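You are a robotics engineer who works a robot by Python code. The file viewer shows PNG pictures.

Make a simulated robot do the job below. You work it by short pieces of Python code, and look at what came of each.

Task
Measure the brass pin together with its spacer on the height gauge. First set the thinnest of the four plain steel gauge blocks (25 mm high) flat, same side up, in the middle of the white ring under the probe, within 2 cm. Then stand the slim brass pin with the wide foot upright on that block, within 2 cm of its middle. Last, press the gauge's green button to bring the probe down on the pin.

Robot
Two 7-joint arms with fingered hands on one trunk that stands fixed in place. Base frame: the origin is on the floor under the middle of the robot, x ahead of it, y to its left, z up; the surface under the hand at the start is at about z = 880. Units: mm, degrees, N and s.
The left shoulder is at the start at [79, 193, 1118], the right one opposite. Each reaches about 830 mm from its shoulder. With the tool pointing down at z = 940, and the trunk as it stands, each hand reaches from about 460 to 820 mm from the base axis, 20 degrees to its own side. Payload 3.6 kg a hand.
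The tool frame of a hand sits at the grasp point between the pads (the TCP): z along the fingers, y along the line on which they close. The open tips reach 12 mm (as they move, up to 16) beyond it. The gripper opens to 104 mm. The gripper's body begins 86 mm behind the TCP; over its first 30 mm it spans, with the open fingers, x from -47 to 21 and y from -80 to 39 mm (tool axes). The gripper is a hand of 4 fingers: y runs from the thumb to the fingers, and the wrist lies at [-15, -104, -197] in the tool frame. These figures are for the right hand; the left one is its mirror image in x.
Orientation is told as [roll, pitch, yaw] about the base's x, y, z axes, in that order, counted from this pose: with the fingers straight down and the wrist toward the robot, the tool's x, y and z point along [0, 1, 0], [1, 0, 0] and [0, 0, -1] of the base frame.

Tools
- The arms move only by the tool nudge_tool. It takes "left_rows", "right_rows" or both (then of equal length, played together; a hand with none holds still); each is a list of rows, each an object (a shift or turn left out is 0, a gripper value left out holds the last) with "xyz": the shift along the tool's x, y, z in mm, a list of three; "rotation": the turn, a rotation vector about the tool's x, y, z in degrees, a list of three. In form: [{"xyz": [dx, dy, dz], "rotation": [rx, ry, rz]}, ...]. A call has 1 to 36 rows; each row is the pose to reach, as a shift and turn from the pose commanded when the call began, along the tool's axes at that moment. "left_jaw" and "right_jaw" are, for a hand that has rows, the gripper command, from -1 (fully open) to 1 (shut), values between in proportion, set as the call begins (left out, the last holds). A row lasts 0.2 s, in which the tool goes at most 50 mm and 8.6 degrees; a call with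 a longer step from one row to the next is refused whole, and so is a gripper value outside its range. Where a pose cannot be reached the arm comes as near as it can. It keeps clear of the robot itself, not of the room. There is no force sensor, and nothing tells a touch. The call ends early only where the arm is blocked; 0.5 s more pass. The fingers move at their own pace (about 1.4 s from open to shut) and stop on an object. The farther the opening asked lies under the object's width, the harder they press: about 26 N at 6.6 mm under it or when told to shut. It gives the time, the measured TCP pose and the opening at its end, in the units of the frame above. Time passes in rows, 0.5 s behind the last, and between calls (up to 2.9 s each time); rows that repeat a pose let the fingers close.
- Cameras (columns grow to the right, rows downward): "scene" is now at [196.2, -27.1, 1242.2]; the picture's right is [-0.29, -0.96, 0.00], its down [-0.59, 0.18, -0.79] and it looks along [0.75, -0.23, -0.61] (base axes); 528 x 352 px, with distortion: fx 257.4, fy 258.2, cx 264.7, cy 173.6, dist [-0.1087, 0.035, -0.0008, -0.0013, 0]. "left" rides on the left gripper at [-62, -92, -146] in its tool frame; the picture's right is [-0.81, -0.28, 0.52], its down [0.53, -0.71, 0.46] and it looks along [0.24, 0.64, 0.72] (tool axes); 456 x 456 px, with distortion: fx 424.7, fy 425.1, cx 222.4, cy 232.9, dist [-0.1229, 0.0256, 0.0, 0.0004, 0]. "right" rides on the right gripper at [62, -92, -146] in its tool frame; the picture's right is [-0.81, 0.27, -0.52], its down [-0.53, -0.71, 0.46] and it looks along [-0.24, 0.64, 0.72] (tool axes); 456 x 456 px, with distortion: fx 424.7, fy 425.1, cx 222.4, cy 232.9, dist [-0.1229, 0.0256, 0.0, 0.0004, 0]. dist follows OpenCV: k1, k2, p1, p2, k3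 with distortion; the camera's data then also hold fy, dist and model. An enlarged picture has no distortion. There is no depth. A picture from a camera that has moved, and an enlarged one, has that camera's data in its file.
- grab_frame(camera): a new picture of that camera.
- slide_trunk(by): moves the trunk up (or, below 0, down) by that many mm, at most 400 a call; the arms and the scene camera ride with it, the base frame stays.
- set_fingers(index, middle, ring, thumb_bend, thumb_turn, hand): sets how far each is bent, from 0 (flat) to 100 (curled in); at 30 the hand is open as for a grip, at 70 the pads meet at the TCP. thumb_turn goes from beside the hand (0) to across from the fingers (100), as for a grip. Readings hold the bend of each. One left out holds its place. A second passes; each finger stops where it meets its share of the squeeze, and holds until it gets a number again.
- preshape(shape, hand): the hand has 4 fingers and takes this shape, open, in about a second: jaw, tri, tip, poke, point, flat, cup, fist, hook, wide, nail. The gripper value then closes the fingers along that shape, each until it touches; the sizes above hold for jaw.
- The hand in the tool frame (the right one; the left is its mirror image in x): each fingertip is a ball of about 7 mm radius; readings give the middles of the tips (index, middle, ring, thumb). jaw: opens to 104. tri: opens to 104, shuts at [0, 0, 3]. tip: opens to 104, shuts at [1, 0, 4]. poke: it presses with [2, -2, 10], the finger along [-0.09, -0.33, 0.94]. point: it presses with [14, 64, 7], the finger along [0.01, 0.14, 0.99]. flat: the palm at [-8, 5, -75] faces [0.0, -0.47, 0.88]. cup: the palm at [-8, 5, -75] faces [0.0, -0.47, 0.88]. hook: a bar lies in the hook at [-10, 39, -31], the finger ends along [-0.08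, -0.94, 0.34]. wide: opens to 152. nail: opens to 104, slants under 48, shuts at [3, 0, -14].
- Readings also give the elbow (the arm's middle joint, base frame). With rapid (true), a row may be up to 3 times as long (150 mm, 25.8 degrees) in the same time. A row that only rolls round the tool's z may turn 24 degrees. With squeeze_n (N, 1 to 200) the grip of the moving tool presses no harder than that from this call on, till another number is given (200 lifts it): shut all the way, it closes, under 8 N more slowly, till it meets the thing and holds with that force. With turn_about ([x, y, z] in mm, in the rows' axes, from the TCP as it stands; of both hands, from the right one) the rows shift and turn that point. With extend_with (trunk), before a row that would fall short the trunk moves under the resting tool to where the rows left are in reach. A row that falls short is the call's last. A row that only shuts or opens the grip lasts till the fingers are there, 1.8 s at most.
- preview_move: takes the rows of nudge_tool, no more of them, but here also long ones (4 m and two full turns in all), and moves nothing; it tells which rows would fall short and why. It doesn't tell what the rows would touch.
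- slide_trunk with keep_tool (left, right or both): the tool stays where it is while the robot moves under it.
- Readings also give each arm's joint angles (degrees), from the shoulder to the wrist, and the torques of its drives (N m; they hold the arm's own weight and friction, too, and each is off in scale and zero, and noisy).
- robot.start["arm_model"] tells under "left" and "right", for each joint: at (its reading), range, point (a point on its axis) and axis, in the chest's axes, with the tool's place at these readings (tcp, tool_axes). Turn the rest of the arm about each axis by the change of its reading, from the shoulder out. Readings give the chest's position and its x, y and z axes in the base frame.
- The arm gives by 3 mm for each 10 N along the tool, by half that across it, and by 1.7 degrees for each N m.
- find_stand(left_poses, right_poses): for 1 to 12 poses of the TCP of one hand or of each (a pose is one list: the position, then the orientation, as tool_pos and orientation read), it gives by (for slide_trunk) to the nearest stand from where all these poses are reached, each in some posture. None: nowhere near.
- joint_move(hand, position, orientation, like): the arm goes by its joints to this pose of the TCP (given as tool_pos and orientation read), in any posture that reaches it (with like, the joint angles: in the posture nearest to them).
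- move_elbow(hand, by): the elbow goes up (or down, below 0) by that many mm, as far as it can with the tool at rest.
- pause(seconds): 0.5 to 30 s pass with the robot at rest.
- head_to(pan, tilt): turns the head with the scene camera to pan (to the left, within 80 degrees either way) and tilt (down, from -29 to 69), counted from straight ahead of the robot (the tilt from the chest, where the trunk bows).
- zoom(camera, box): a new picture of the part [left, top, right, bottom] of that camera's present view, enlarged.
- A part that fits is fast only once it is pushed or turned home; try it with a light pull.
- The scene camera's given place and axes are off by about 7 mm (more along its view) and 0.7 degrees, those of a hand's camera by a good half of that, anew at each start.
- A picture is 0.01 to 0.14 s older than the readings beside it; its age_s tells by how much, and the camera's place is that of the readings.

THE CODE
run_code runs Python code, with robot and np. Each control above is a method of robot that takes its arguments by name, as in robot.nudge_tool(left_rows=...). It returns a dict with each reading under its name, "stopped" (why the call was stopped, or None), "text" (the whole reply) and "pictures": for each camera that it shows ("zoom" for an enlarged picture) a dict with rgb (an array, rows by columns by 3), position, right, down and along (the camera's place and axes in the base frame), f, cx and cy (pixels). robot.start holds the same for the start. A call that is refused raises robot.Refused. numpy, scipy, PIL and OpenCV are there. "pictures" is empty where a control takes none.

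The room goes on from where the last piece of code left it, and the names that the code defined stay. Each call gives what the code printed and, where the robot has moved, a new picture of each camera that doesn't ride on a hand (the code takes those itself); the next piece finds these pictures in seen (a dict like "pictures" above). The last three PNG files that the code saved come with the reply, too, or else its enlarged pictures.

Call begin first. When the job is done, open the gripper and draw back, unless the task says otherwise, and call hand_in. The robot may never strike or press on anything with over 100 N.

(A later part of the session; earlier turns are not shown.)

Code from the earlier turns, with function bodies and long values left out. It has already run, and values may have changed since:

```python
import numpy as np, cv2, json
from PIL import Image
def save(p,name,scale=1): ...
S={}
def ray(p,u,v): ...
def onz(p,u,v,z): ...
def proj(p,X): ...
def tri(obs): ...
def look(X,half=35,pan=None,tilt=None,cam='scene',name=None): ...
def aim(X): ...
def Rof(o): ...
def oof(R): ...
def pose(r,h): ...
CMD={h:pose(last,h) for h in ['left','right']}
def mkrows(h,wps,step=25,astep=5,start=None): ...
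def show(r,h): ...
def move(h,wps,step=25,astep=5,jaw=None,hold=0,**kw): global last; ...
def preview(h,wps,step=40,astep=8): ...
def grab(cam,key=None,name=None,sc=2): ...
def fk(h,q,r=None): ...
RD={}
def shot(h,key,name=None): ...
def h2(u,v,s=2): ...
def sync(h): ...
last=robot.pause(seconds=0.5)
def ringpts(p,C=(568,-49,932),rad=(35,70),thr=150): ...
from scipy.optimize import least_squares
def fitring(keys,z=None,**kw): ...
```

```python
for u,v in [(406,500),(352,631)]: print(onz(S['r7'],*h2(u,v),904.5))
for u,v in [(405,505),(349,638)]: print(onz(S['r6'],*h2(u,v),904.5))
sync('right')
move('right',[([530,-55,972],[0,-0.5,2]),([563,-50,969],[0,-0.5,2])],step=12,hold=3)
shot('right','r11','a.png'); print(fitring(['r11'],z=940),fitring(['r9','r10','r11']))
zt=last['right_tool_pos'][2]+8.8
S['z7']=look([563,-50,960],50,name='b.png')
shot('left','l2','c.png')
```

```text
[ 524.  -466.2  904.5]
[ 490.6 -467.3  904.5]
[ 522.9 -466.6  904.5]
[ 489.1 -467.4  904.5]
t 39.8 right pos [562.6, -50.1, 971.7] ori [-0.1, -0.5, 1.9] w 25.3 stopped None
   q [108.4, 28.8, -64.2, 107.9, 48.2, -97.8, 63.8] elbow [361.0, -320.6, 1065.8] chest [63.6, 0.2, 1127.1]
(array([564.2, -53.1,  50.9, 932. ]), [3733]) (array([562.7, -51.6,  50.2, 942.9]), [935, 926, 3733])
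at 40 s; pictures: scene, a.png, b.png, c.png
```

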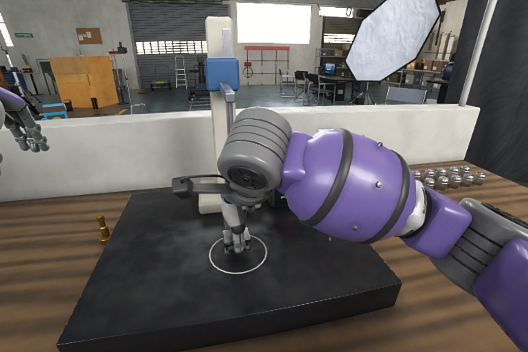

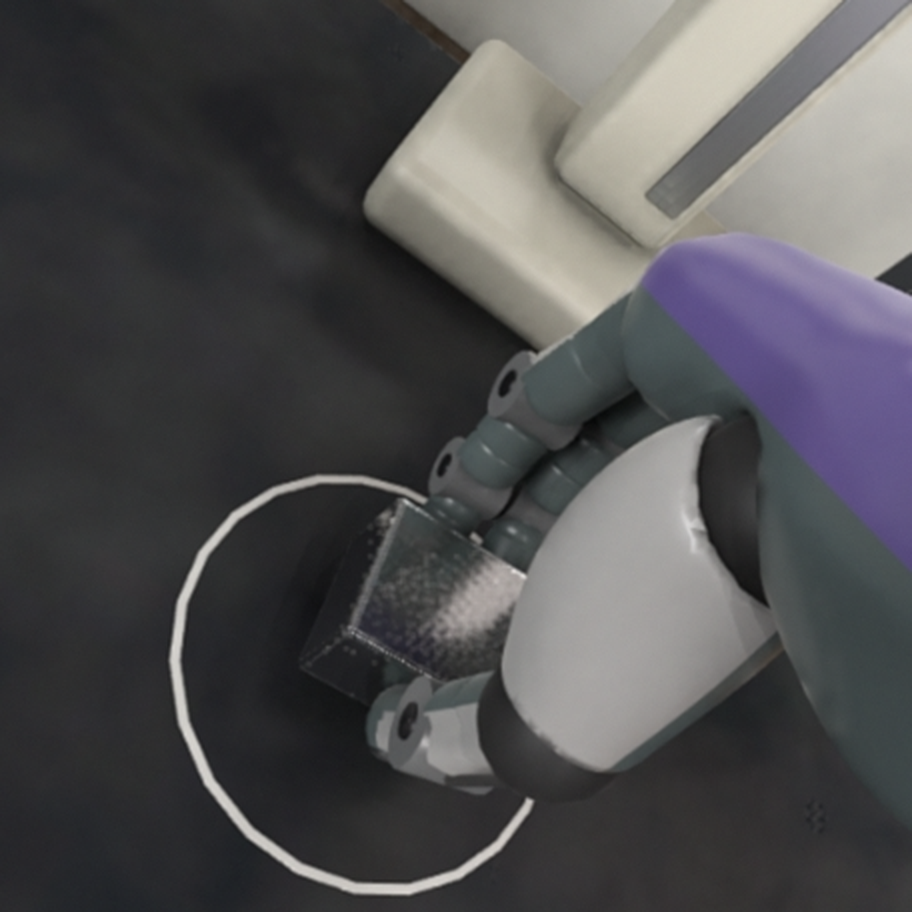

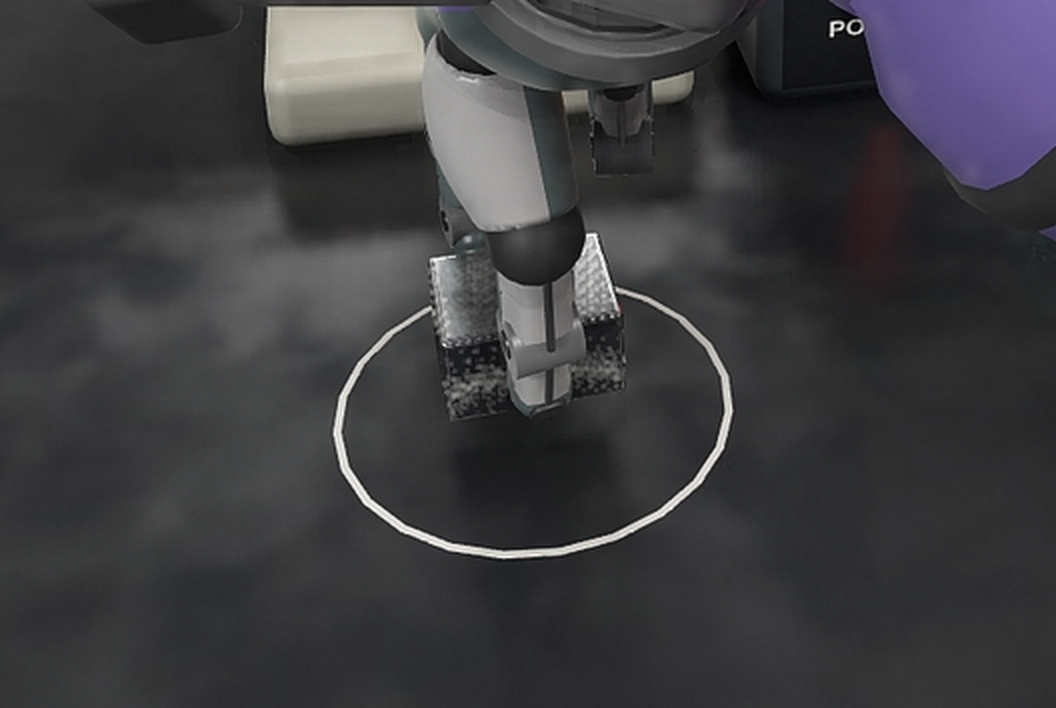

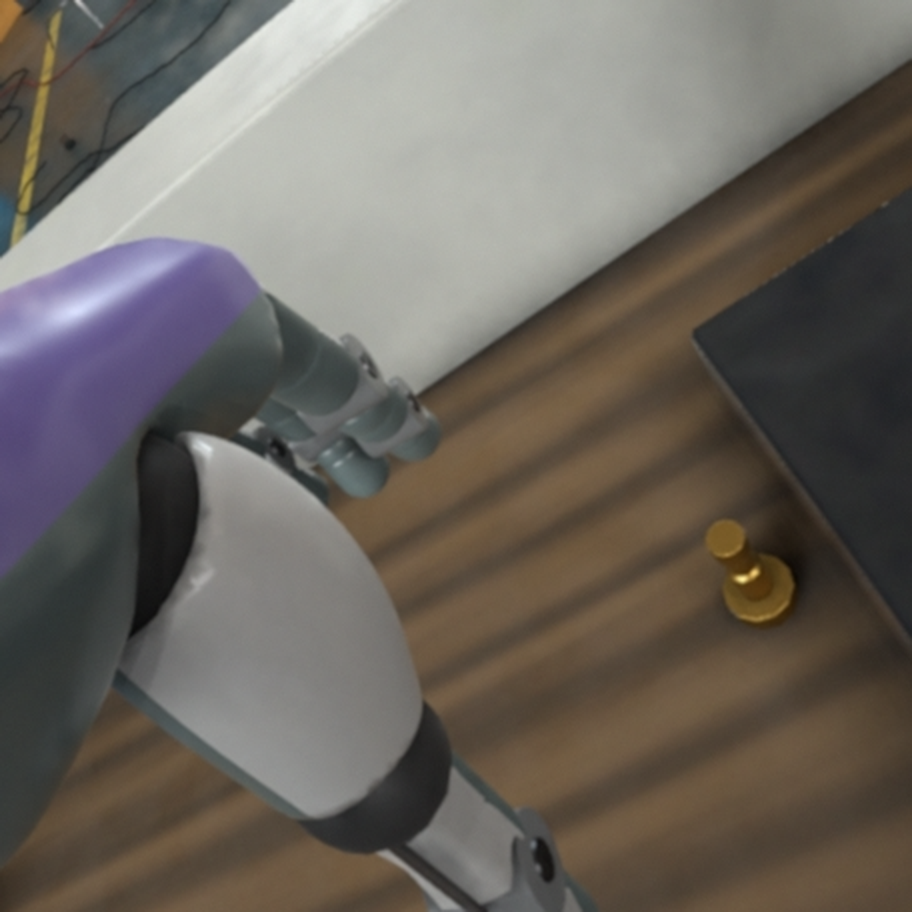

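```python
print(np.mean([onz(S['z7'],*h2(u,v),980.7) for u,v in [(431,260),(596,233),(623,313),(441,344)]],0), fitring(['z7'],z=940))
sync('right')
for z in [962,958,956,954.5]:
    move('right',[([563,-50,z],[0,-0.5,2])],step=4,hold=2); print('    tq',last['right_joint torques'],last['right_fingertips'])
shot('right','r12','a.png'); S['z8']=look([563,-50,950],35,name='b.png')
```

```text
[563.  -47.2 980.7] (array([565.2, -48.5,  50.9, 932. ]), [1968])
t 40.9 right pos [563.1, -48.6, 961.2] ori [-0.1, -0.5, 1.9] w 25.3 stopped None
   q [108.4, 29.3, -65.7, 108.0, 47.9, -96.4, 64.5] elbow [358.9, -322.6, 1060.1] chest [62.1, 0.4, 1126.4]
    tq [17.77, 0.25, 7.97, 1.0, -0.78, 0.37, -0.01] [[9.0, 19.3, 4.4], [-8.3, 19.4, 4.3], [-25.6, -3.6, -66.7], [1.4, -25.4, 3.0]]
t 41.6 right pos [563.6, -49.6, 957.5] ori [-0.1, -0.5, 1.9] w 25.3 stopped None
   q [107.9, 29.4, -65.9, 108.1, 47.5, -96.0, 64.6] elbow [358.8, -322.6, 1059.5] chest [62.1, 0.4, 1126.4]
    tq [18.03, 0.36, 8.01, 1.01, -0.77, 0.4, 0.01] [[9.0, 19.3, 4.4], [-8.3, 19.4, 4.3], [-25.6, -3.6, -66.7], [1.4, -25.4, 3.0]]
t 42.3 right pos [563.2, -50.0, 956.8] ori [-0.1, -0.5, 1.9] w 25.4 stopped None
   q [107.7, 29.4, -66.0, 108.1, 47.3, -95.9, 64.6] elbow [359.6, -325.6, 1056.2] chest [62.0, 0.4, 1126.5]
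    tq [17.67, 0.34, 7.52, 0.86, -0.68, 0.39, -0.03] [[8.9, 18.4, 4.0], [-8.3, 19.4, 4.3], [-25.6, -3.6, -66.7], [1.4, -25.4, 3.0]]
t 43.0 right pos [563.2, -50.0, 956.5] ori [-0.1, -0.6, 1.9] w 26.1 stopped None
   q [107.7, 29.4, -66.0, 108.1, 47.2, -95.8, 64.6] elbow [356.8, -325.1, 1054.4] chest [61.8, 0.4, 1126.5]
    tq [16.08, -0.31, 6.27, 0.34, -0.3, 0.14, -0.09] [[8.9, 18.4, 4.0], [-8.3, 19.4, 4.3], [-25.6, -3.6, -66.7], [1.4, -25.4, 3.0]]
at 43 s; pictures: scene, a.png, b.png
```

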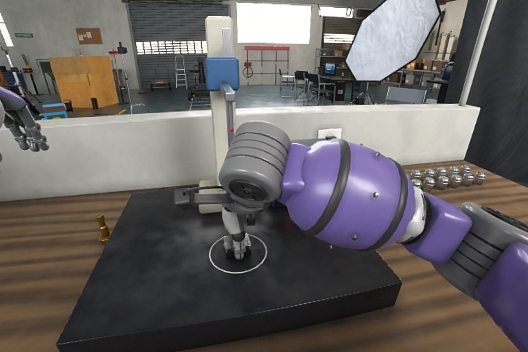

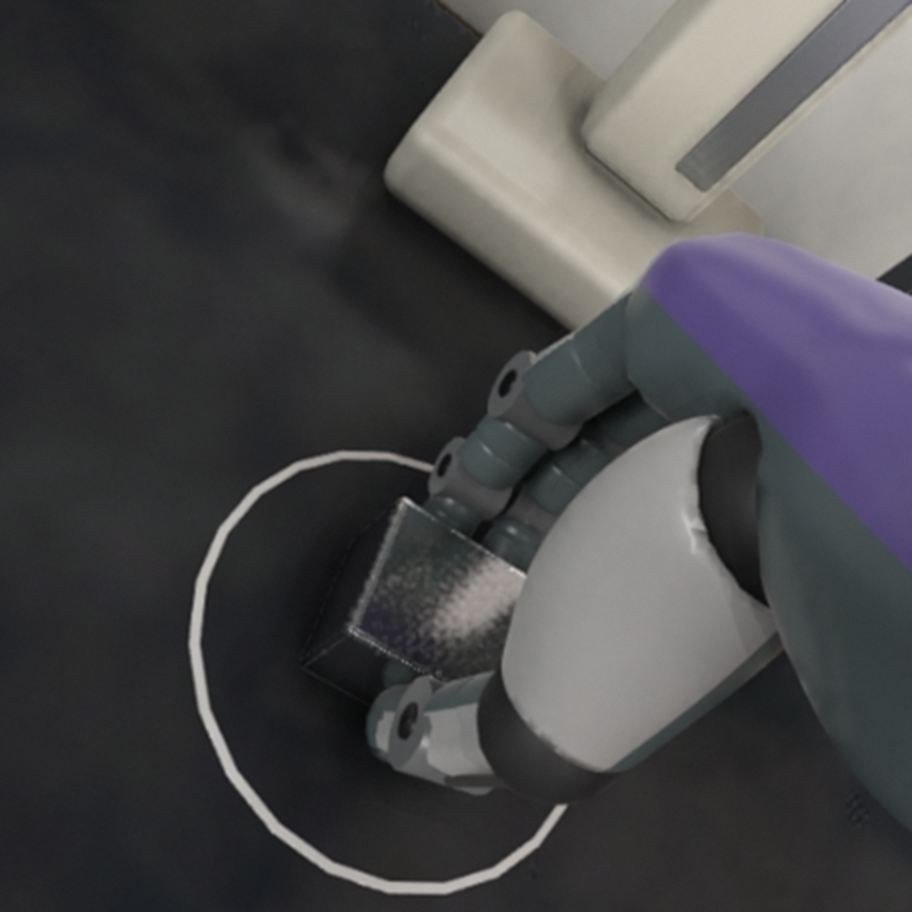

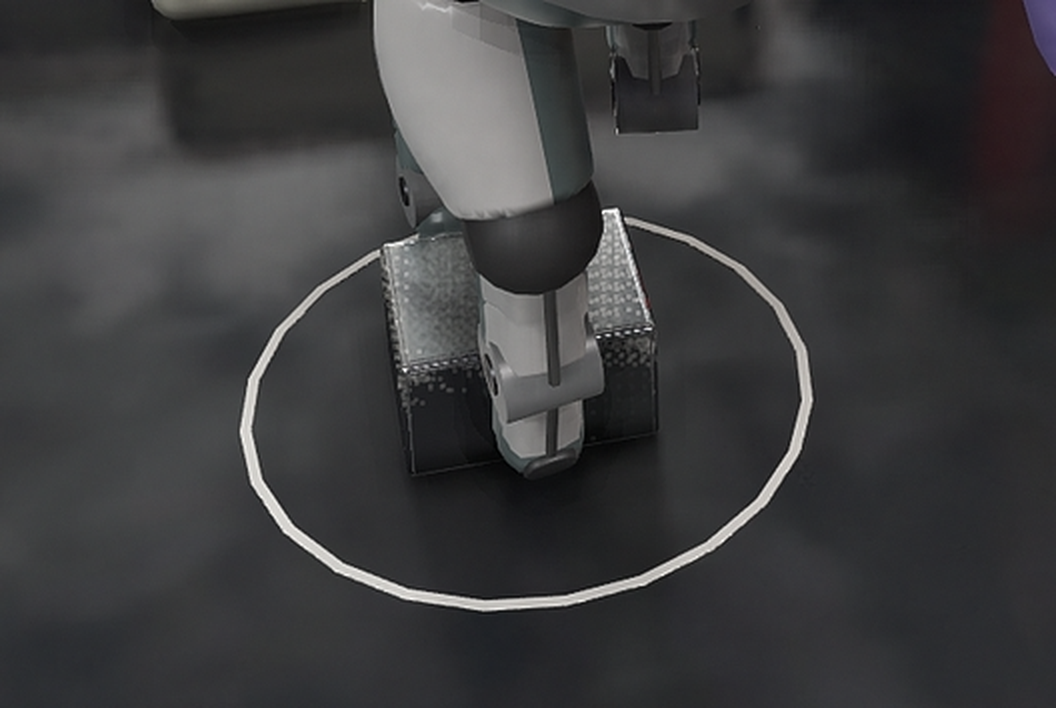

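```python
move('right',[([563,-50,955.5],[0,-0.5,2])],jaw=-0.25,hold=6); print(last['right_fingertips'])
move('right',[([562,-50,992],[0,-0.5,2])],step=8,hold=1)
shot('right','r13','a.png')
move('right',[([530,-130,995],[0,0,0]),([520,-340,1040],[0,0,0])],step=22,hold=2)
S['z9']=look([565,-50,950],35,name='b.png')
```

```text
t 44.5 right pos [564.1, -48.3, 956.0] ori [-0.1, -0.5, 1.9] w 65.6 stopped None
   q [107.7, 29.2, -66.0, 107.9, 47.2, -95.9, 64.6] elbow [356.5, -321.2, 1062.5] chest [61.9, 0.4, 1126.5]
[[8.7, 39.4, 4.2], [-9.0, 38.6, 4.3], [-24.6, -6.8, -56.1], [-0.1, -41.2, 3.1]]
t 45.9 right pos [562.9, -48.8, 993.4] ori [-0.1, -0.5, 1.9] w 66.2 stopped None
   q [111.3, 28.2, -63.2, 106.8, 50.7, -99.4, 63.1] elbow [363.3, -318.5, 1078.6] chest [61.9, 0.5, 1126.5]
t 49.2 right pos [519.9, -340.6, 1040.6] ori [0.1, -0.1, 0.3] w 66.2 stopped None
   q [103.6, 72.3, -45.2, 109.8, 73.5, -86.5, 31.6] elbow [192.8, -483.9, 1101.8] chest [62.4, -0.5, 1128.0]
at 49 s; pictures: scene, a.png, b.png
```

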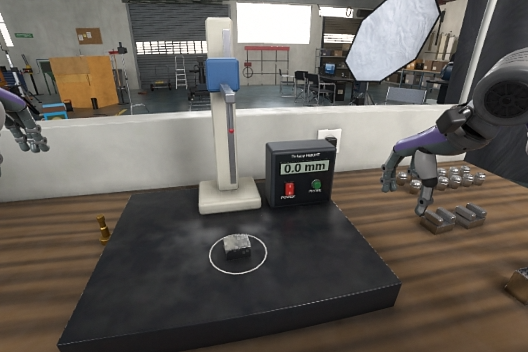

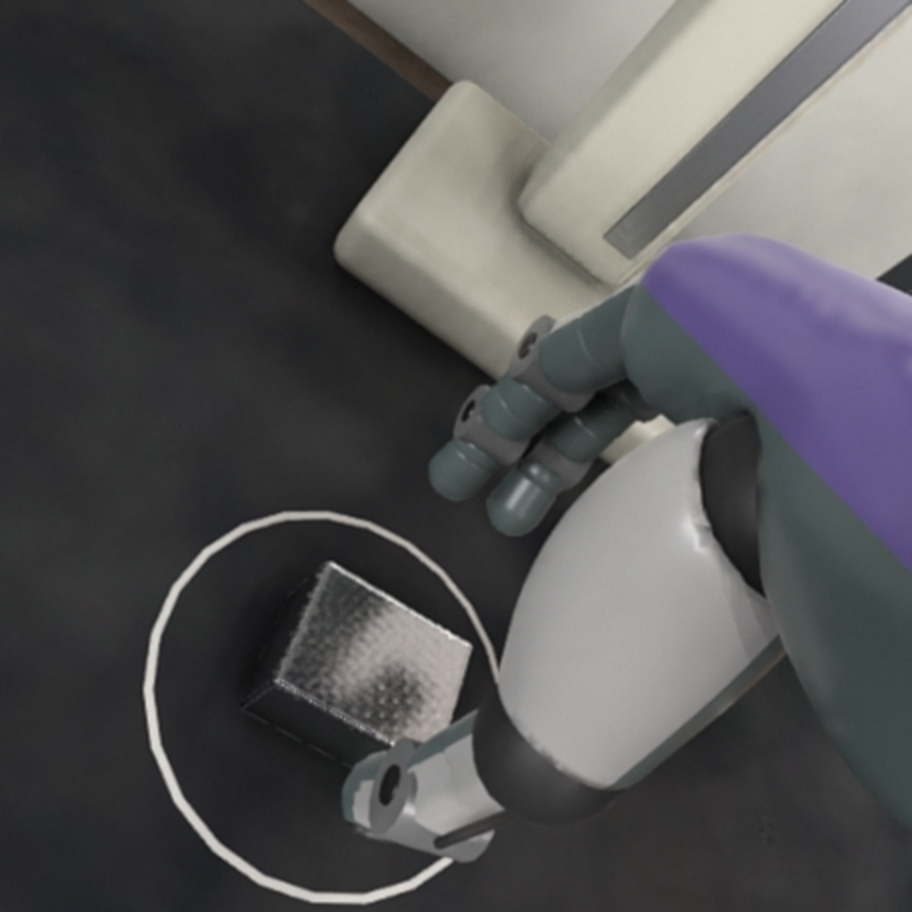

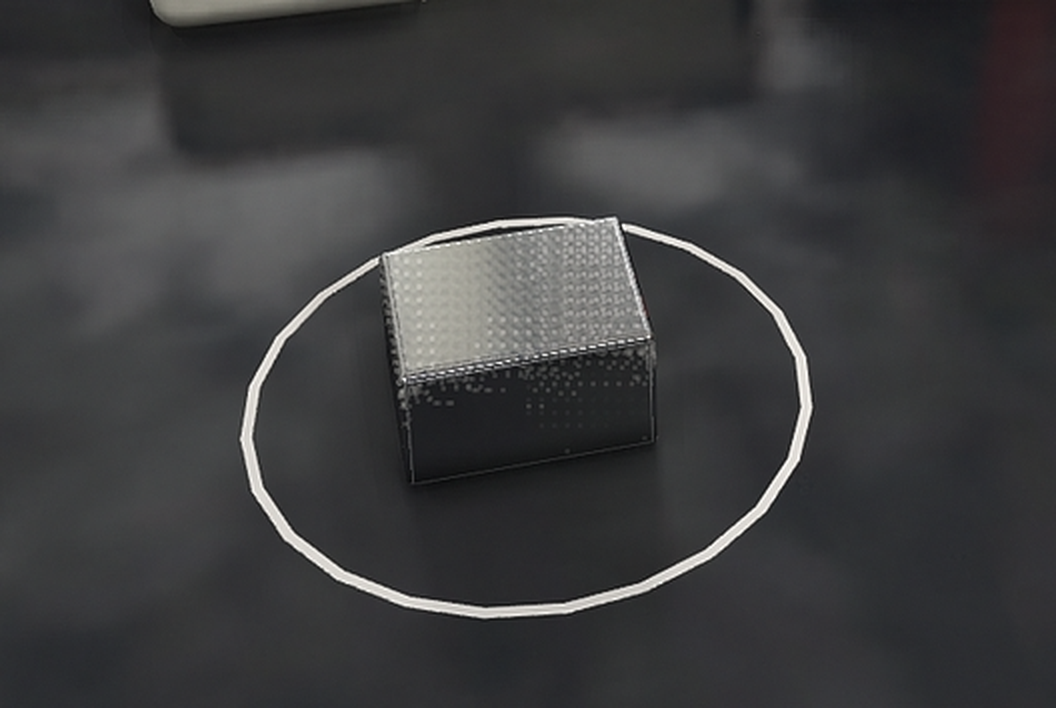

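```python
cs=[onz(S['z9'],*h2(u,v),965) for u,v in [(382,254),(617,217),(653,338),(405,380)]]
print(np.array(cs),np.mean(cs,0),fitring(['z9'],z=940))
print([onz(S['z9'],*h2(u,v),940) for u,v in [(413,485),(655,442)]])
cs=[onz(S['r13'],*h2(u,v),965) for u,v in [(329,562),(472,645),(276,682)]]
print(np.array(cs),(cs[1]+cs[2])/2,fitring(['r13'],z=940,rad=(44,58)))
last=robot.preshape(shape='tri',hand='left'); print(last['left_fingertips'],last['left_bend'],last['left_gripper_width'])
sync('left')
move('left',[([610,225,1050],[0,0,0])],step=20,hold=3,jaw=-0.1); shot('left','l3','a.png')
sync('left')
move('left',[([705,265,1030],[0,0,0])],step=20,hold=3); shot('left','l4','b.png')
print(last['left_fingertips'])
```

```text
[[580.4 -24.2 965. ]
 [581.9 -68.1 965. ]
 [547.5 -69.3 965. ]
 [546.  -25.9 965. ]] [563.9 -46.9 965. ] (array([561.6, -49.1,  48.6, 932. ]), [5479])
[array([547.3, -25.8, 940. ]), array([548.8, -69.3, 940. ])]
[[580.2 -28.2 965. ]
 [582.3 -71.5 965. ]
 [546.4 -29.6 965. ]] [564.4 -50.6 965. ] (array([563.9, -49.4,  48.5, 932. ]), [2213])
[[-9.1, 57.9, 3.5], [8.5, 58.4, 4.3], [25.6, -7.7, -52.1], [0.1, -59.9, 2.8]] [31.0, 30.0, 93.0, 30.0, 97.0] 102.2
t 51.9 left pos [612.2, 223.4, 1053.5] ori [0.0, 0.1, 0.0] w 55.5 stopped None
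   q [120.9, 48.2, -64.4, 94.6, 65.7, -88.0, 41.2] elbow [306.3, 408.0, 1128.4] chest [62.4, -0.6, 1128.0]
t 53.8 left pos [703.7, 266.8, 1027.2] ori [0.0, 0.1, -0.1] w 55.5 stopped None
   q [120.3, 38.0, -64.4, 64.1, 63.4, -77.4, 22.3] elbow [341.1, 364.1, 1124.0] chest [62.5, -0.6, 1128.0]
[[-8.9, 34.7, 4.5], [9.4, 36.4, 4.8], [25.4, -6.9, -55.1], [-0.4, -36.2, 3.2]]
at 54 s; pictures: scene, a.png, b.png
```

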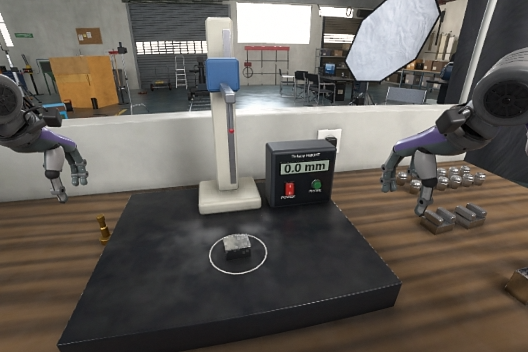

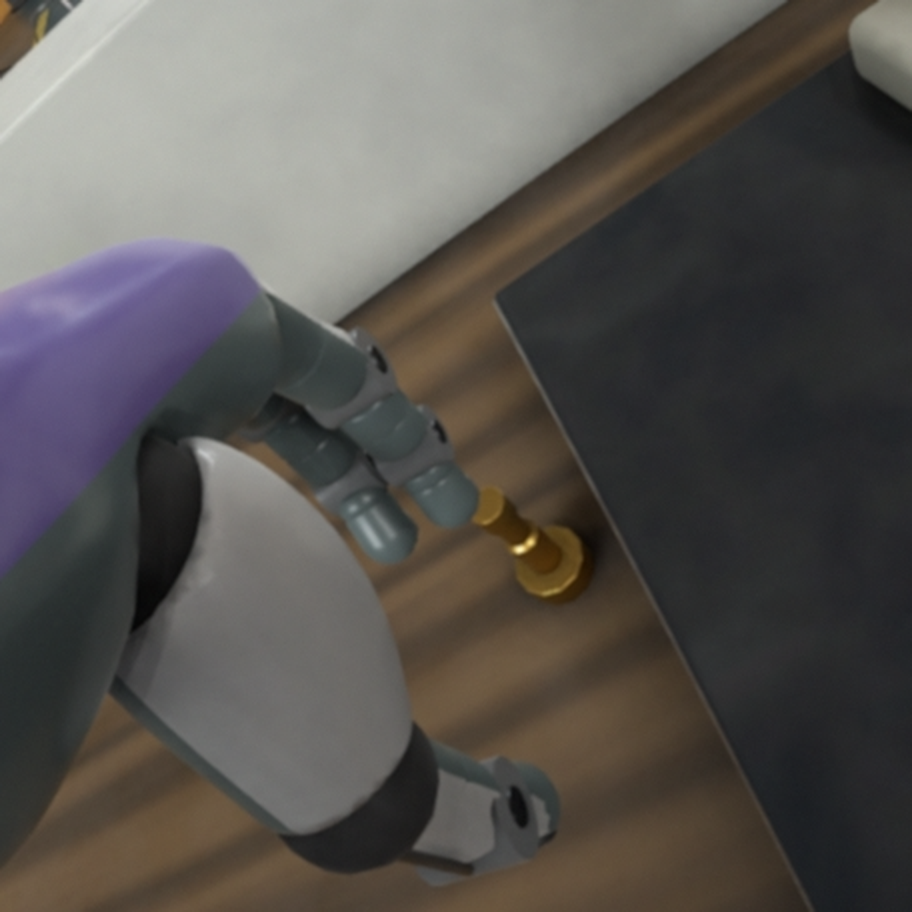

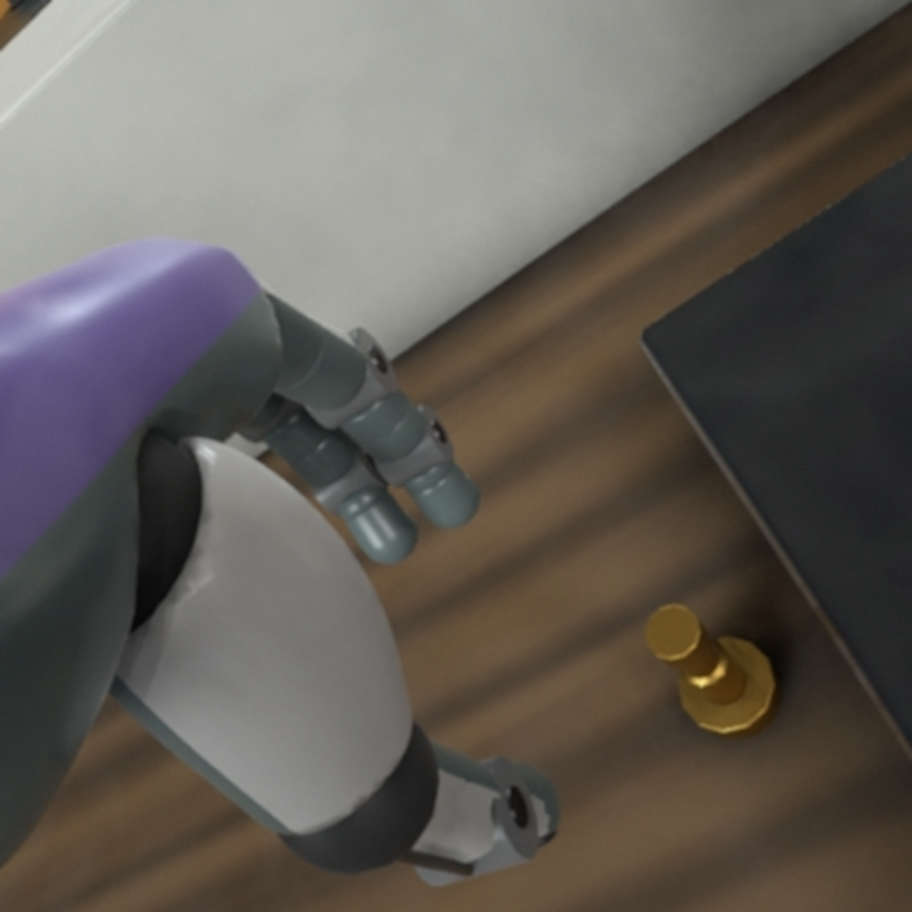

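```python
T,e=tri([(S['l1'],*h2(724,536)),(S['l3'],*h2(486,505)),(S['l4'],*h2(673,631))]);print('top',T,e)
print('foot top',tri([(S['l1'],*h2(757,585)),(S['l3'],*h2(550,561)),(S['l4'],*h2(727,684))]))
print('plate corner',tri([(S['l1'],*h2(693,333)),(S['l3'],*h2(494,297)),(S['l4'],*h2(642,337))]))
print('plate edge',onz(S['l4'],*h2(912,755),940),onz(S['l3'],*h2(812,910),940))
# profile from the scene zoom
zp=S['zp']; o=zp['position']; P=np.array([710.1,235.6])
def at_axis(p,u,v,P):
    o,d=ray(p,u,v); n=P-o[:2]; n=n/np.linalg.norm(n); t=((P-o[:2])@n)/(d[:2]@n); X=o+d*t
    return X[2], (X[:2]-P)@np.array([-n[1],n[0]])
for nm,u,v in [('top L',504,247),('top R',579,247),('head bot L',505,295),('head bot R',577,295),('neck L',514,330),('neck R',567,330),('neck bot',514,362),('shaft top L',504,372),('shaft R',576,372),('shaft bot',505,463),('foot L',468,472),('foot R',611,472),('foot bot',469,523)]:
    print(nm,np.array(at_axis(zp,*h2(u,v),P)))
p,R=pose(RD['l4'],'left')
print(proj(S['l4'],[p+R@np.array(t) for t in RD['l4']['left_fingertips']])*2+0.5)
aim([712,236,980]); S['z10']=look([706,250,985],55,name='a.png')
print(proj(S['z10'],[p+R@np.array(t) for t in RD['l4']['left_fingertips']])*2+0.5, proj(S['z10'],T)*2+0.5)
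```

```text
top [711.4 234.8 953.1] [1.0, 0.4, 1.2]
foot top (array([711.3, 234.8, 896.6]), [1.2, 0.2, 1.3])
plate corner (array([817.2, 196.5, 943.8]), [1.0, 0.7, 0.9])
plate edge [656.6 197.1 940. ] [545.9 197.5 940. ]
top L [956.3   7.6]
top R [956.4  -8.1]
head bot L [944.7   7.4]
head bot R [944.9  -7.8]
neck L [936.2   5.4]
neck R [936.3  -5.8]
neck bot [928.3   5.4]
shaft top L [925.8   7.6]
shaft R [926.   -7.8]
shaft bot [902.8   7.3]
foot L [900.4  15.4]
foot R [900.7 -15.7]
foot bot [887.   15.2]
[[444.8 496.1]
 [384.  530. ]
 [169.9 628.7]
 [505.9 786.9]]
[[544.1 229.7]
 [503.  222. ]
 [413.  105.5]
 [446.2 294.6]] [[572.9 428.2]]
at 55 s; pictures: scene, a.png
```

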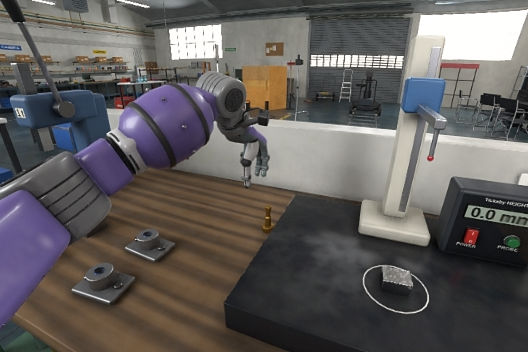

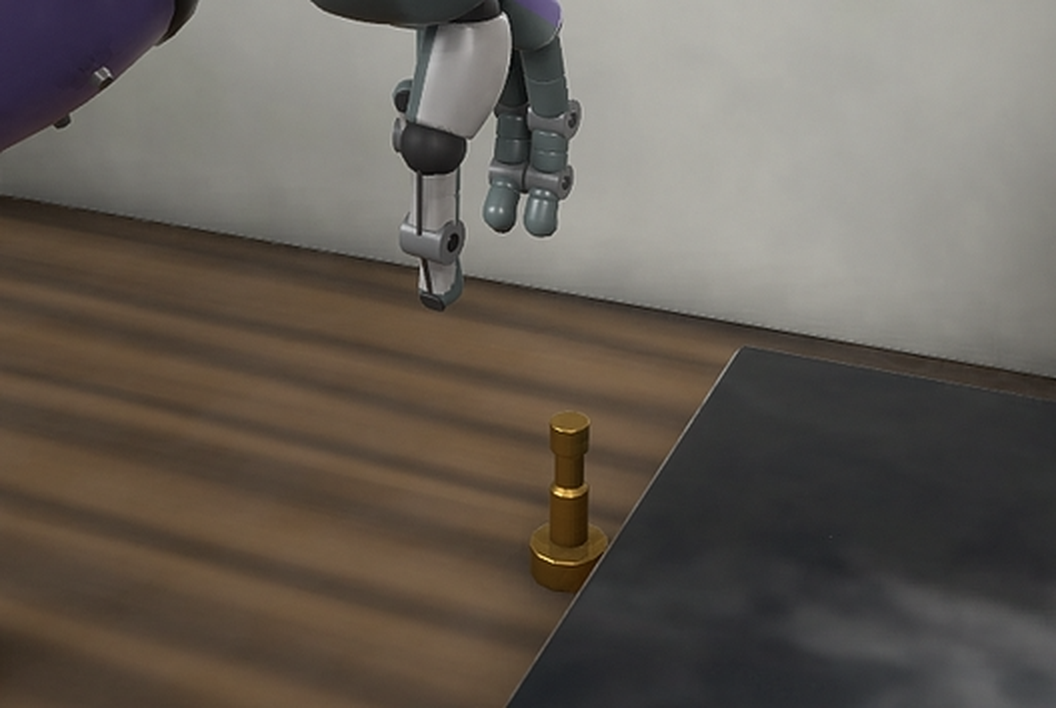

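```python
sync('right')
preview('right',[([500,-480,1090],[0,0,30])])
move('right',[([500,-480,1090],[0,0,30])],step=25,hold=2)
aim([500,-480,1190]); p,R=pose(last,'right')
z=look(p+np.array([-30,-20,100]),75); S['z11']=z
im=cv2.resize(z['rgb'],None,fx=2,fy=2,interpolation=cv2.INTER_CUBIC).copy()
for yy in range(-100,61,20):
    for zz in range(-200,1,20):
        u,v=proj(z,p+R@np.array([0,yy,zz]))[0]*2+0.5
        cv2.circle(im,(int(u),int(v)),3,(255,0,0) if yy==0 else (0,255,0),-1)
        if yy==0: cv2.putText(im,str(zz),(int(u)+4,int(v)),0,0.45,(255,255,0),1)
Image.fromarray(im).save('a.png')
```

```text
every row is in reach
right fingertips at the last pose, as now bent (base frame): [[531.0, -452.0, 1087.0], [540.0, -468.0, 1087.0], [508.0, -504.0, 1146.0], [466.0, -500.0, 1088.0]]
t 56.9 right pos [502.7, -478.4, 1090.5] ori [0.1, 0.2, 30.0] w 66.2 stopped None
   q [110.3, 72.9, -38.8, 72.8, 93.7, -96.0, -29.3] elbow [190.5, -481.7, 1121.5] chest [60.8, 0.1, 1129.7]
at 59 s; pictures: scene, a.png
```

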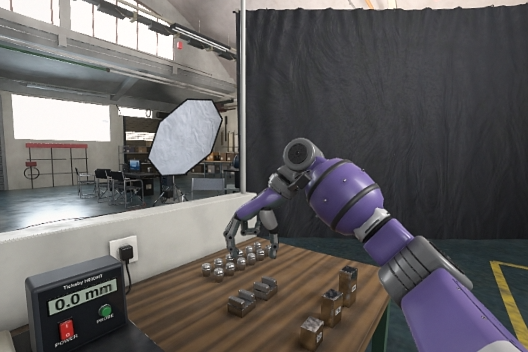

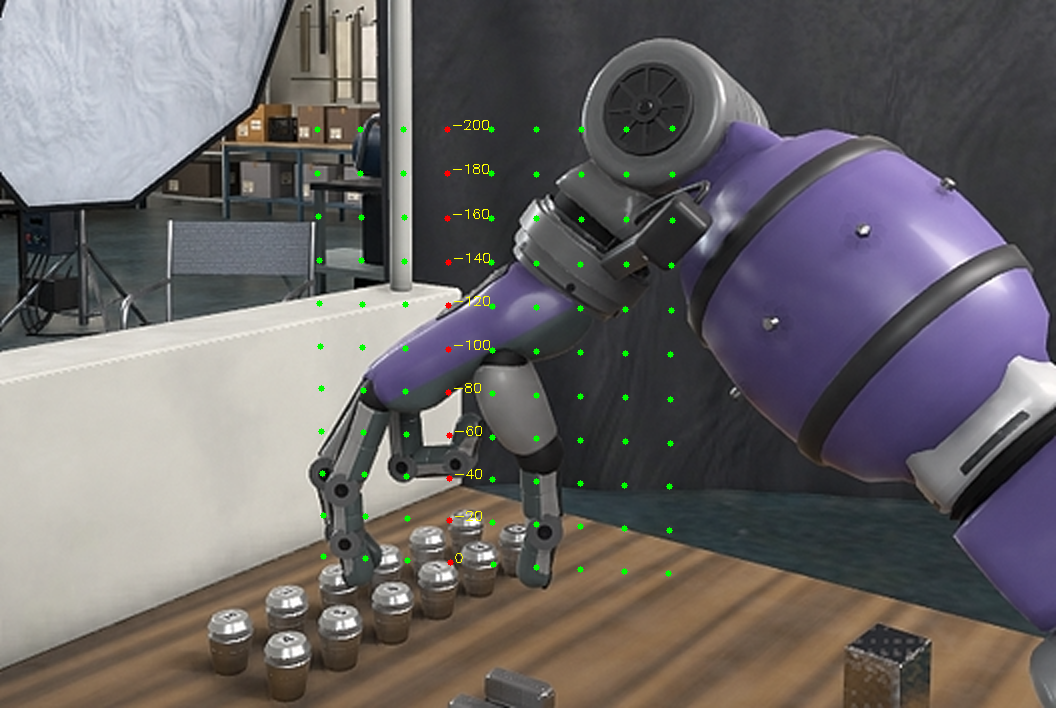

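```python
sync('left')
move('left',[([712,235,1000],[0,0,0])],step=15,hold=2)
sync('left')
move('left',[([712,235,972],[0,0,0])],step=10,hold=3)
shot('left','l5','a.png')
aim([712,236,950]); S['z12']=look([712,235,950],35,name='b.png')
p,R=pose(last,'left'); print(proj(S['z12'],[p+R@np.array(t) for t in last['left_fingertips']])*2+0.5, proj(S['z12'],[712,235,950])*2+0.5)
print(proj(S['l5'],[712,235,950])*2+0.5,proj(S['l5'],T)*2+0.5)
preview('left',[([712,235,916],[0,0,0]),([712,235,1015],[0,0,0]),([565,100,1015],[0,0,0]),([565,-48,1015],[0,0,0]),([565,-48,1000],[0,0,0])])
```

```text
t 59.8 left pos [712.3, 236.1, 1003.9] ori [0.4, -0.4, -0.1] w 55.5 stopped None
   q [117.5, 35.1, -65.4, 65.2, 60.3, -75.2, 26.6] elbow [351.1, 347.9, 1113.4] chest [60.8, 0.1, 1129.7]
t 61.3 left pos [711.4, 234.0, 968.9] ori [-0.3, 0.0, 0.0] w 55.5 stopped None
   q [116.3, 36.8, -69.7, 66.8, 61.9, -70.8, 28.9] elbow [342.8, 355.6, 1104.5] chest [62.9, 0.7, 1127.5]
[[622.5 257.5]
 [557.3 243.7]
 [429.   82.8]
 [485.  377.6]] [[536.7 362.1]]
[[485.2 647.7]] [[480.  645.3]]
every row is in reach
left fingertips at the last pose, as now bent (base frame): [[601.0, -59.0, 996.0], [602.0, -41.0, 995.0], [559.0, -24.0, 1054.0], [530.0, -50.0, 997.0]]
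at 63 s; pictures: scene, a.png, b.png
```

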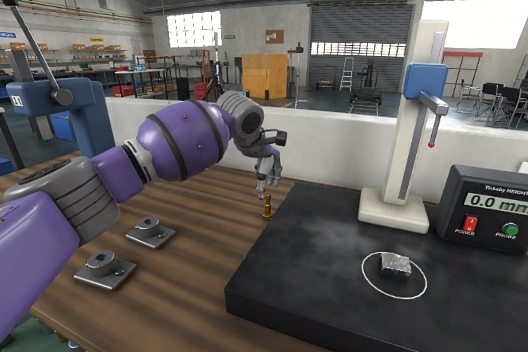

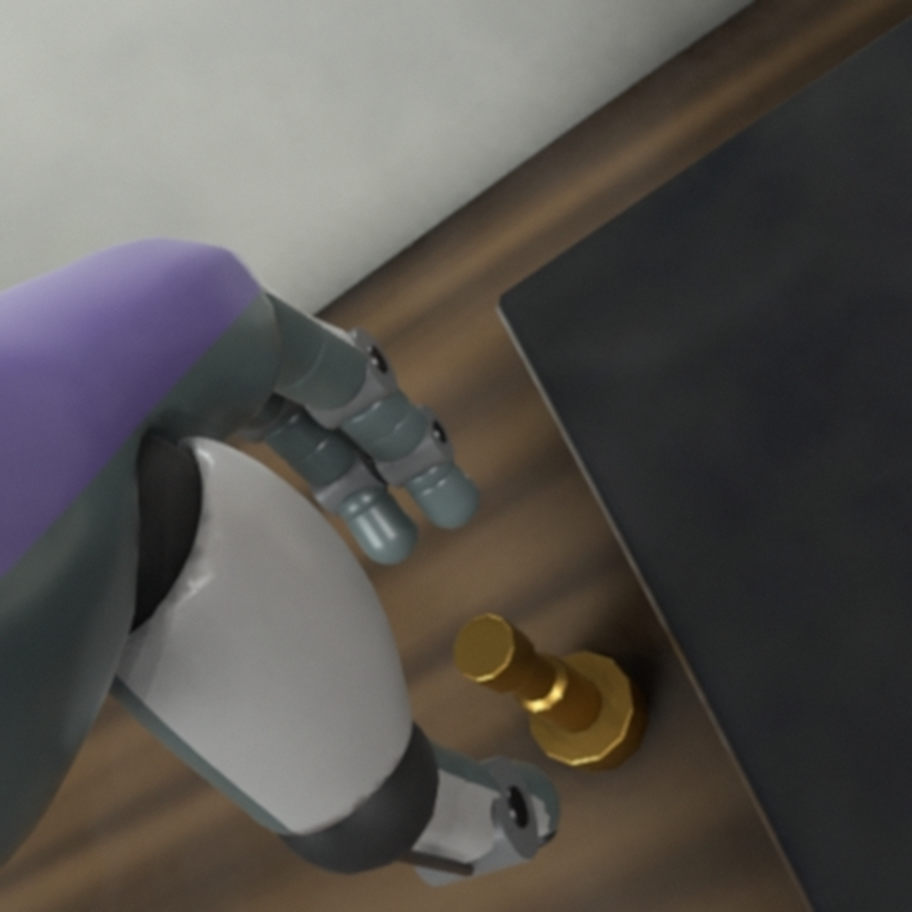

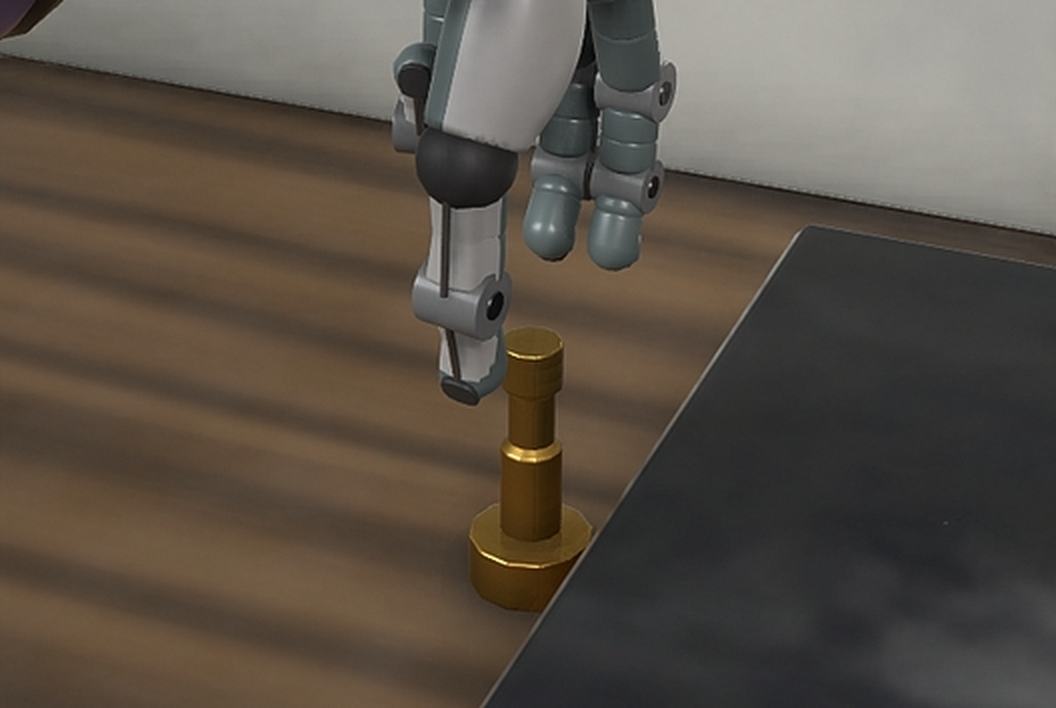

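```python
Tp,e=tri([(S['z12'],*h2(533+9,343+10)),(S['l5'],*h2(485-4,648-2))]);print(Tp,e)
sync('left')
move('left',[([712,234.5,945],[0,0,0])],step=7,hold=3)
shot('left','l6','a.png'); S['z13']=look([712,235,935],30,name='b.png')
p,R=pose(last,'left'); print(proj(S['z13'],[p+R@np.array(t) for t in last['left_fingertips']])*2+0.5)
```

```text
[710.9 233.8 953.6] [0.6, 0.6]
t 64.6 left pos [712.1, 233.1, 945.9] ori [-0.3, 0.0, 0.0] w 55.5 stopped None
   q [113.7, 36.8, -69.9, 67.2, 60.6, -68.6, 29.8] elbow [346.3, 360.8, 1090.6] chest [62.8, 0.7, 1127.5]
[[635.6 263.4]
 [560.6 246.4]
 [413.6  69.9]
 [478.  410. ]]
at 65 s; pictures: scene, a.png, b.png
```

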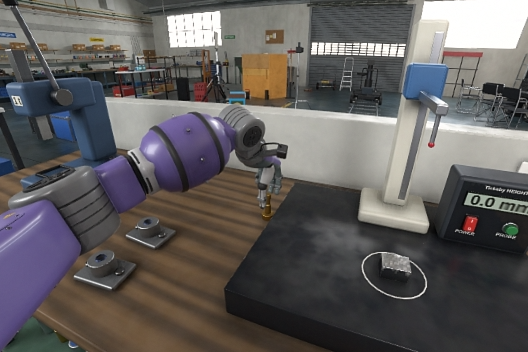

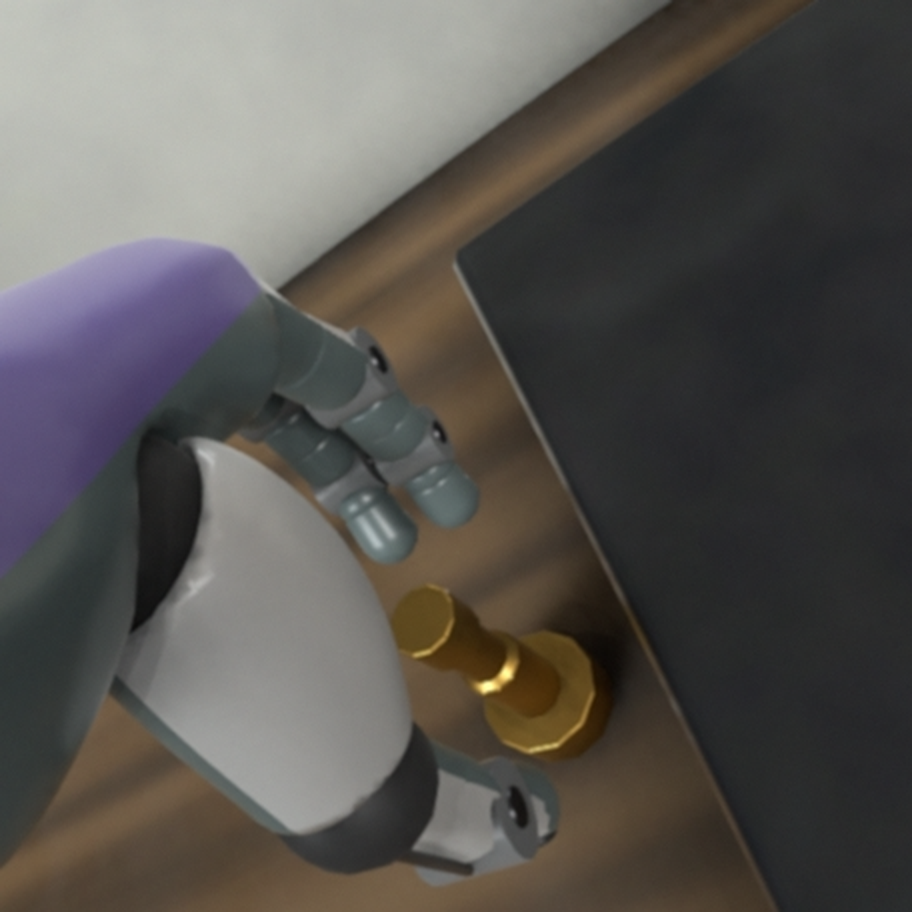

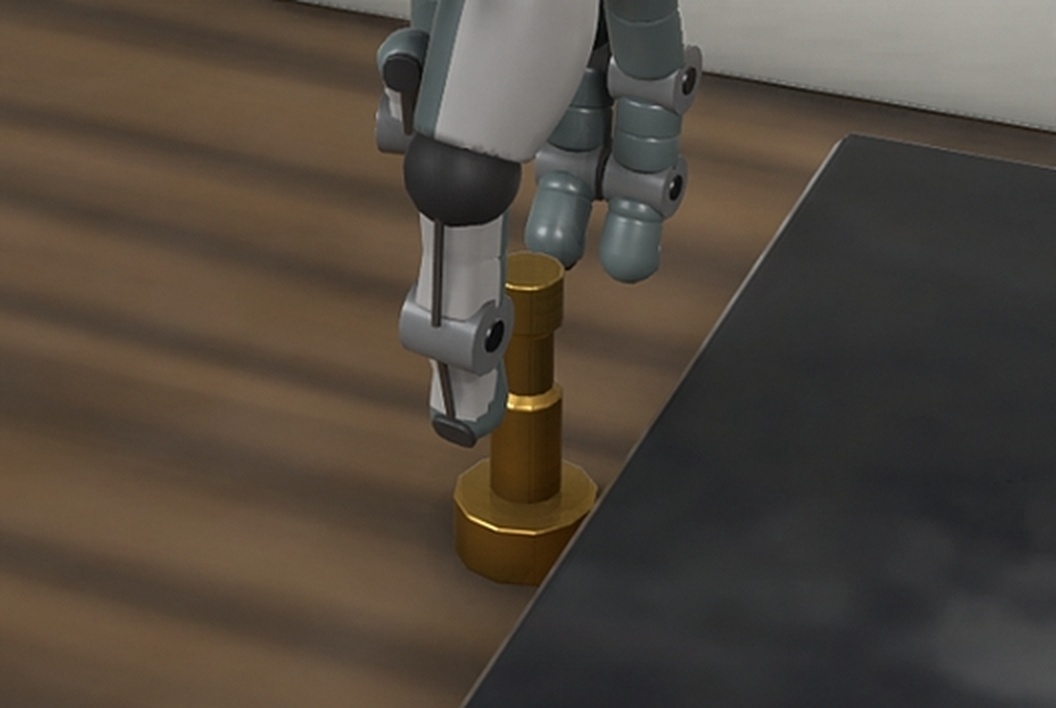

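```python
sync('left')
move('left',[([711,234.3,917],[0,0,0])],step=6,hold=3)
move('left',[CMD['left']],jaw=0.35,hold=4); print(last['left_fingertips'])
shot('left','l7','a.png'); S['z14']=look([712,235,925],30,name='b.png')
p,R=pose(last,'left'); print(proj(S['z14'],[p+R@np.array(t) for t in last['left_fingertips']])*2+0.5)
print(proj(S['l7'],[p+R@np.array(t) for t in last['left_fingertips']])*2+0.5)
```

```text
t 66.3 left pos [711.5, 236.1, 916.0] ori [0.2, 0.1, -0.1] w 55.5 stopped None
   q [110.7, 37.0, -70.3, 67.5, 58.8, -66.1, 30.4] elbow [342.0, 358.2, 1076.5] chest [62.8, 0.7, 1127.5]
t 68.1 left pos [711.5, 236.1, 916.2] ori [0.2, 0.1, -0.1] w 34.5 stopped None
   q [110.7, 37.0, -70.3, 67.5, 58.8, -66.1, 30.4] elbow [342.0, 358.2, 1076.5] chest [62.8, 0.7, 1127.5]
[[-9.3, 24.1, 3.7], [7.6, 23.6, 4.0], [25.4, -6.9, -55.1], [-0.3, -24.7, 3.0]]
[[604.9 363.7]
 [533.  350.6]
 [403.  161.2]
 [483.9 466.6]]
[[452.5 523.8]
 [395.7 562.6]
 [162.7 624.3]
 [482.3 730.7]]
at 68 s; pictures: scene, a.png, b.png
```

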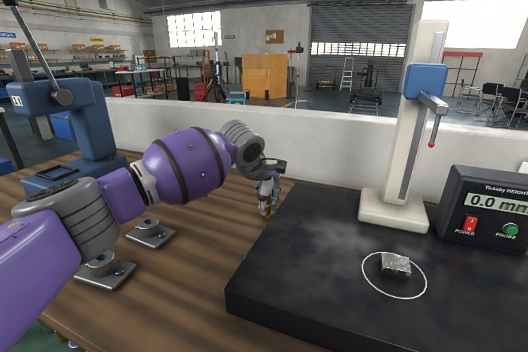

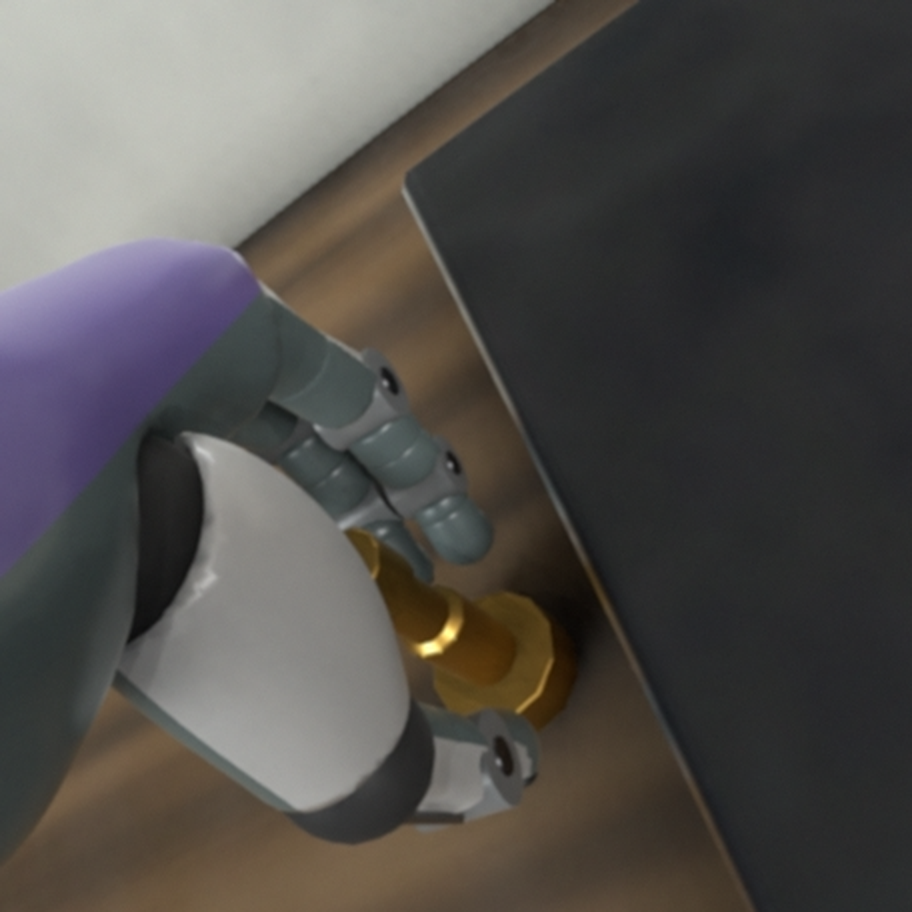

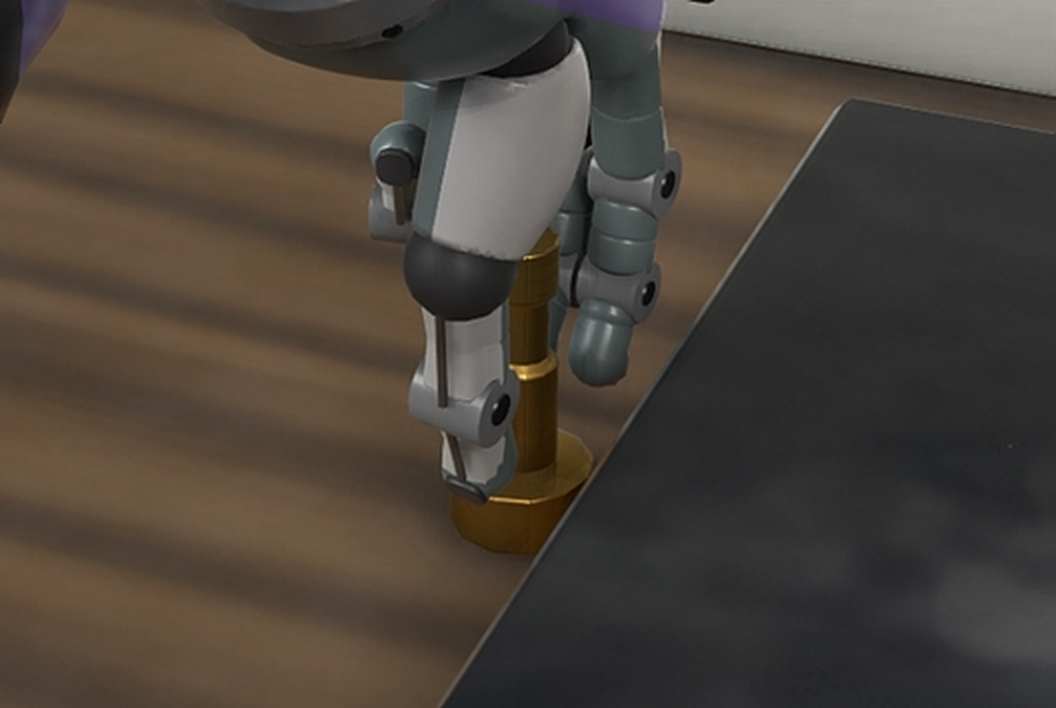

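```python
r=robot.nudge_tool(left_rows=[{}]*5,left_jaw=1,squeeze_n=7); last=r; show(r,'left'); print(r['left_fingertips'],r['left_bend'])
last=robot.pause(seconds=0.7); show(last,'left'); print(last['left_fingertips'])
shot('left','l8','a.png'); S['z15']=look([712,235,925],30,name='b.png')
```

```text
t 69.8 left pos [711.6, 236.0, 916.5] ori [0.2, 0.0, -0.1] w 20.5 stopped None
   q [110.7, 37.0, -70.3, 67.5, 58.8, -66.1, 30.4] elbow [342.0, 358.2, 1076.5] chest [62.8, 0.7, 1127.5]
[[-9.1, 16.0, 4.3], [9.0, 17.9, 3.3], [24.9, -6.9, -61.6], [-0.4, -18.3, 3.1]] [62.0, 61.0, 100.0, 62.0, 100.0]
t 70.5 left pos [711.5, 236.1, 916.5] ori [0.2, 0.0, -0.1] w 20.1 stopped None
   q [110.7, 37.0, -70.3, 67.5, 58.8, -66.1, 30.4] elbow [342.0, 358.2, 1076.5] chest [62.8, 0.7, 1127.5]
[[-9.1, 16.0, 4.3], [9.0, 17.9, 3.3], [24.6, -5.4, -63.8], [-0.4, -18.3, 3.1]]
at 71 s; pictures: scene, a.png, b.png
```

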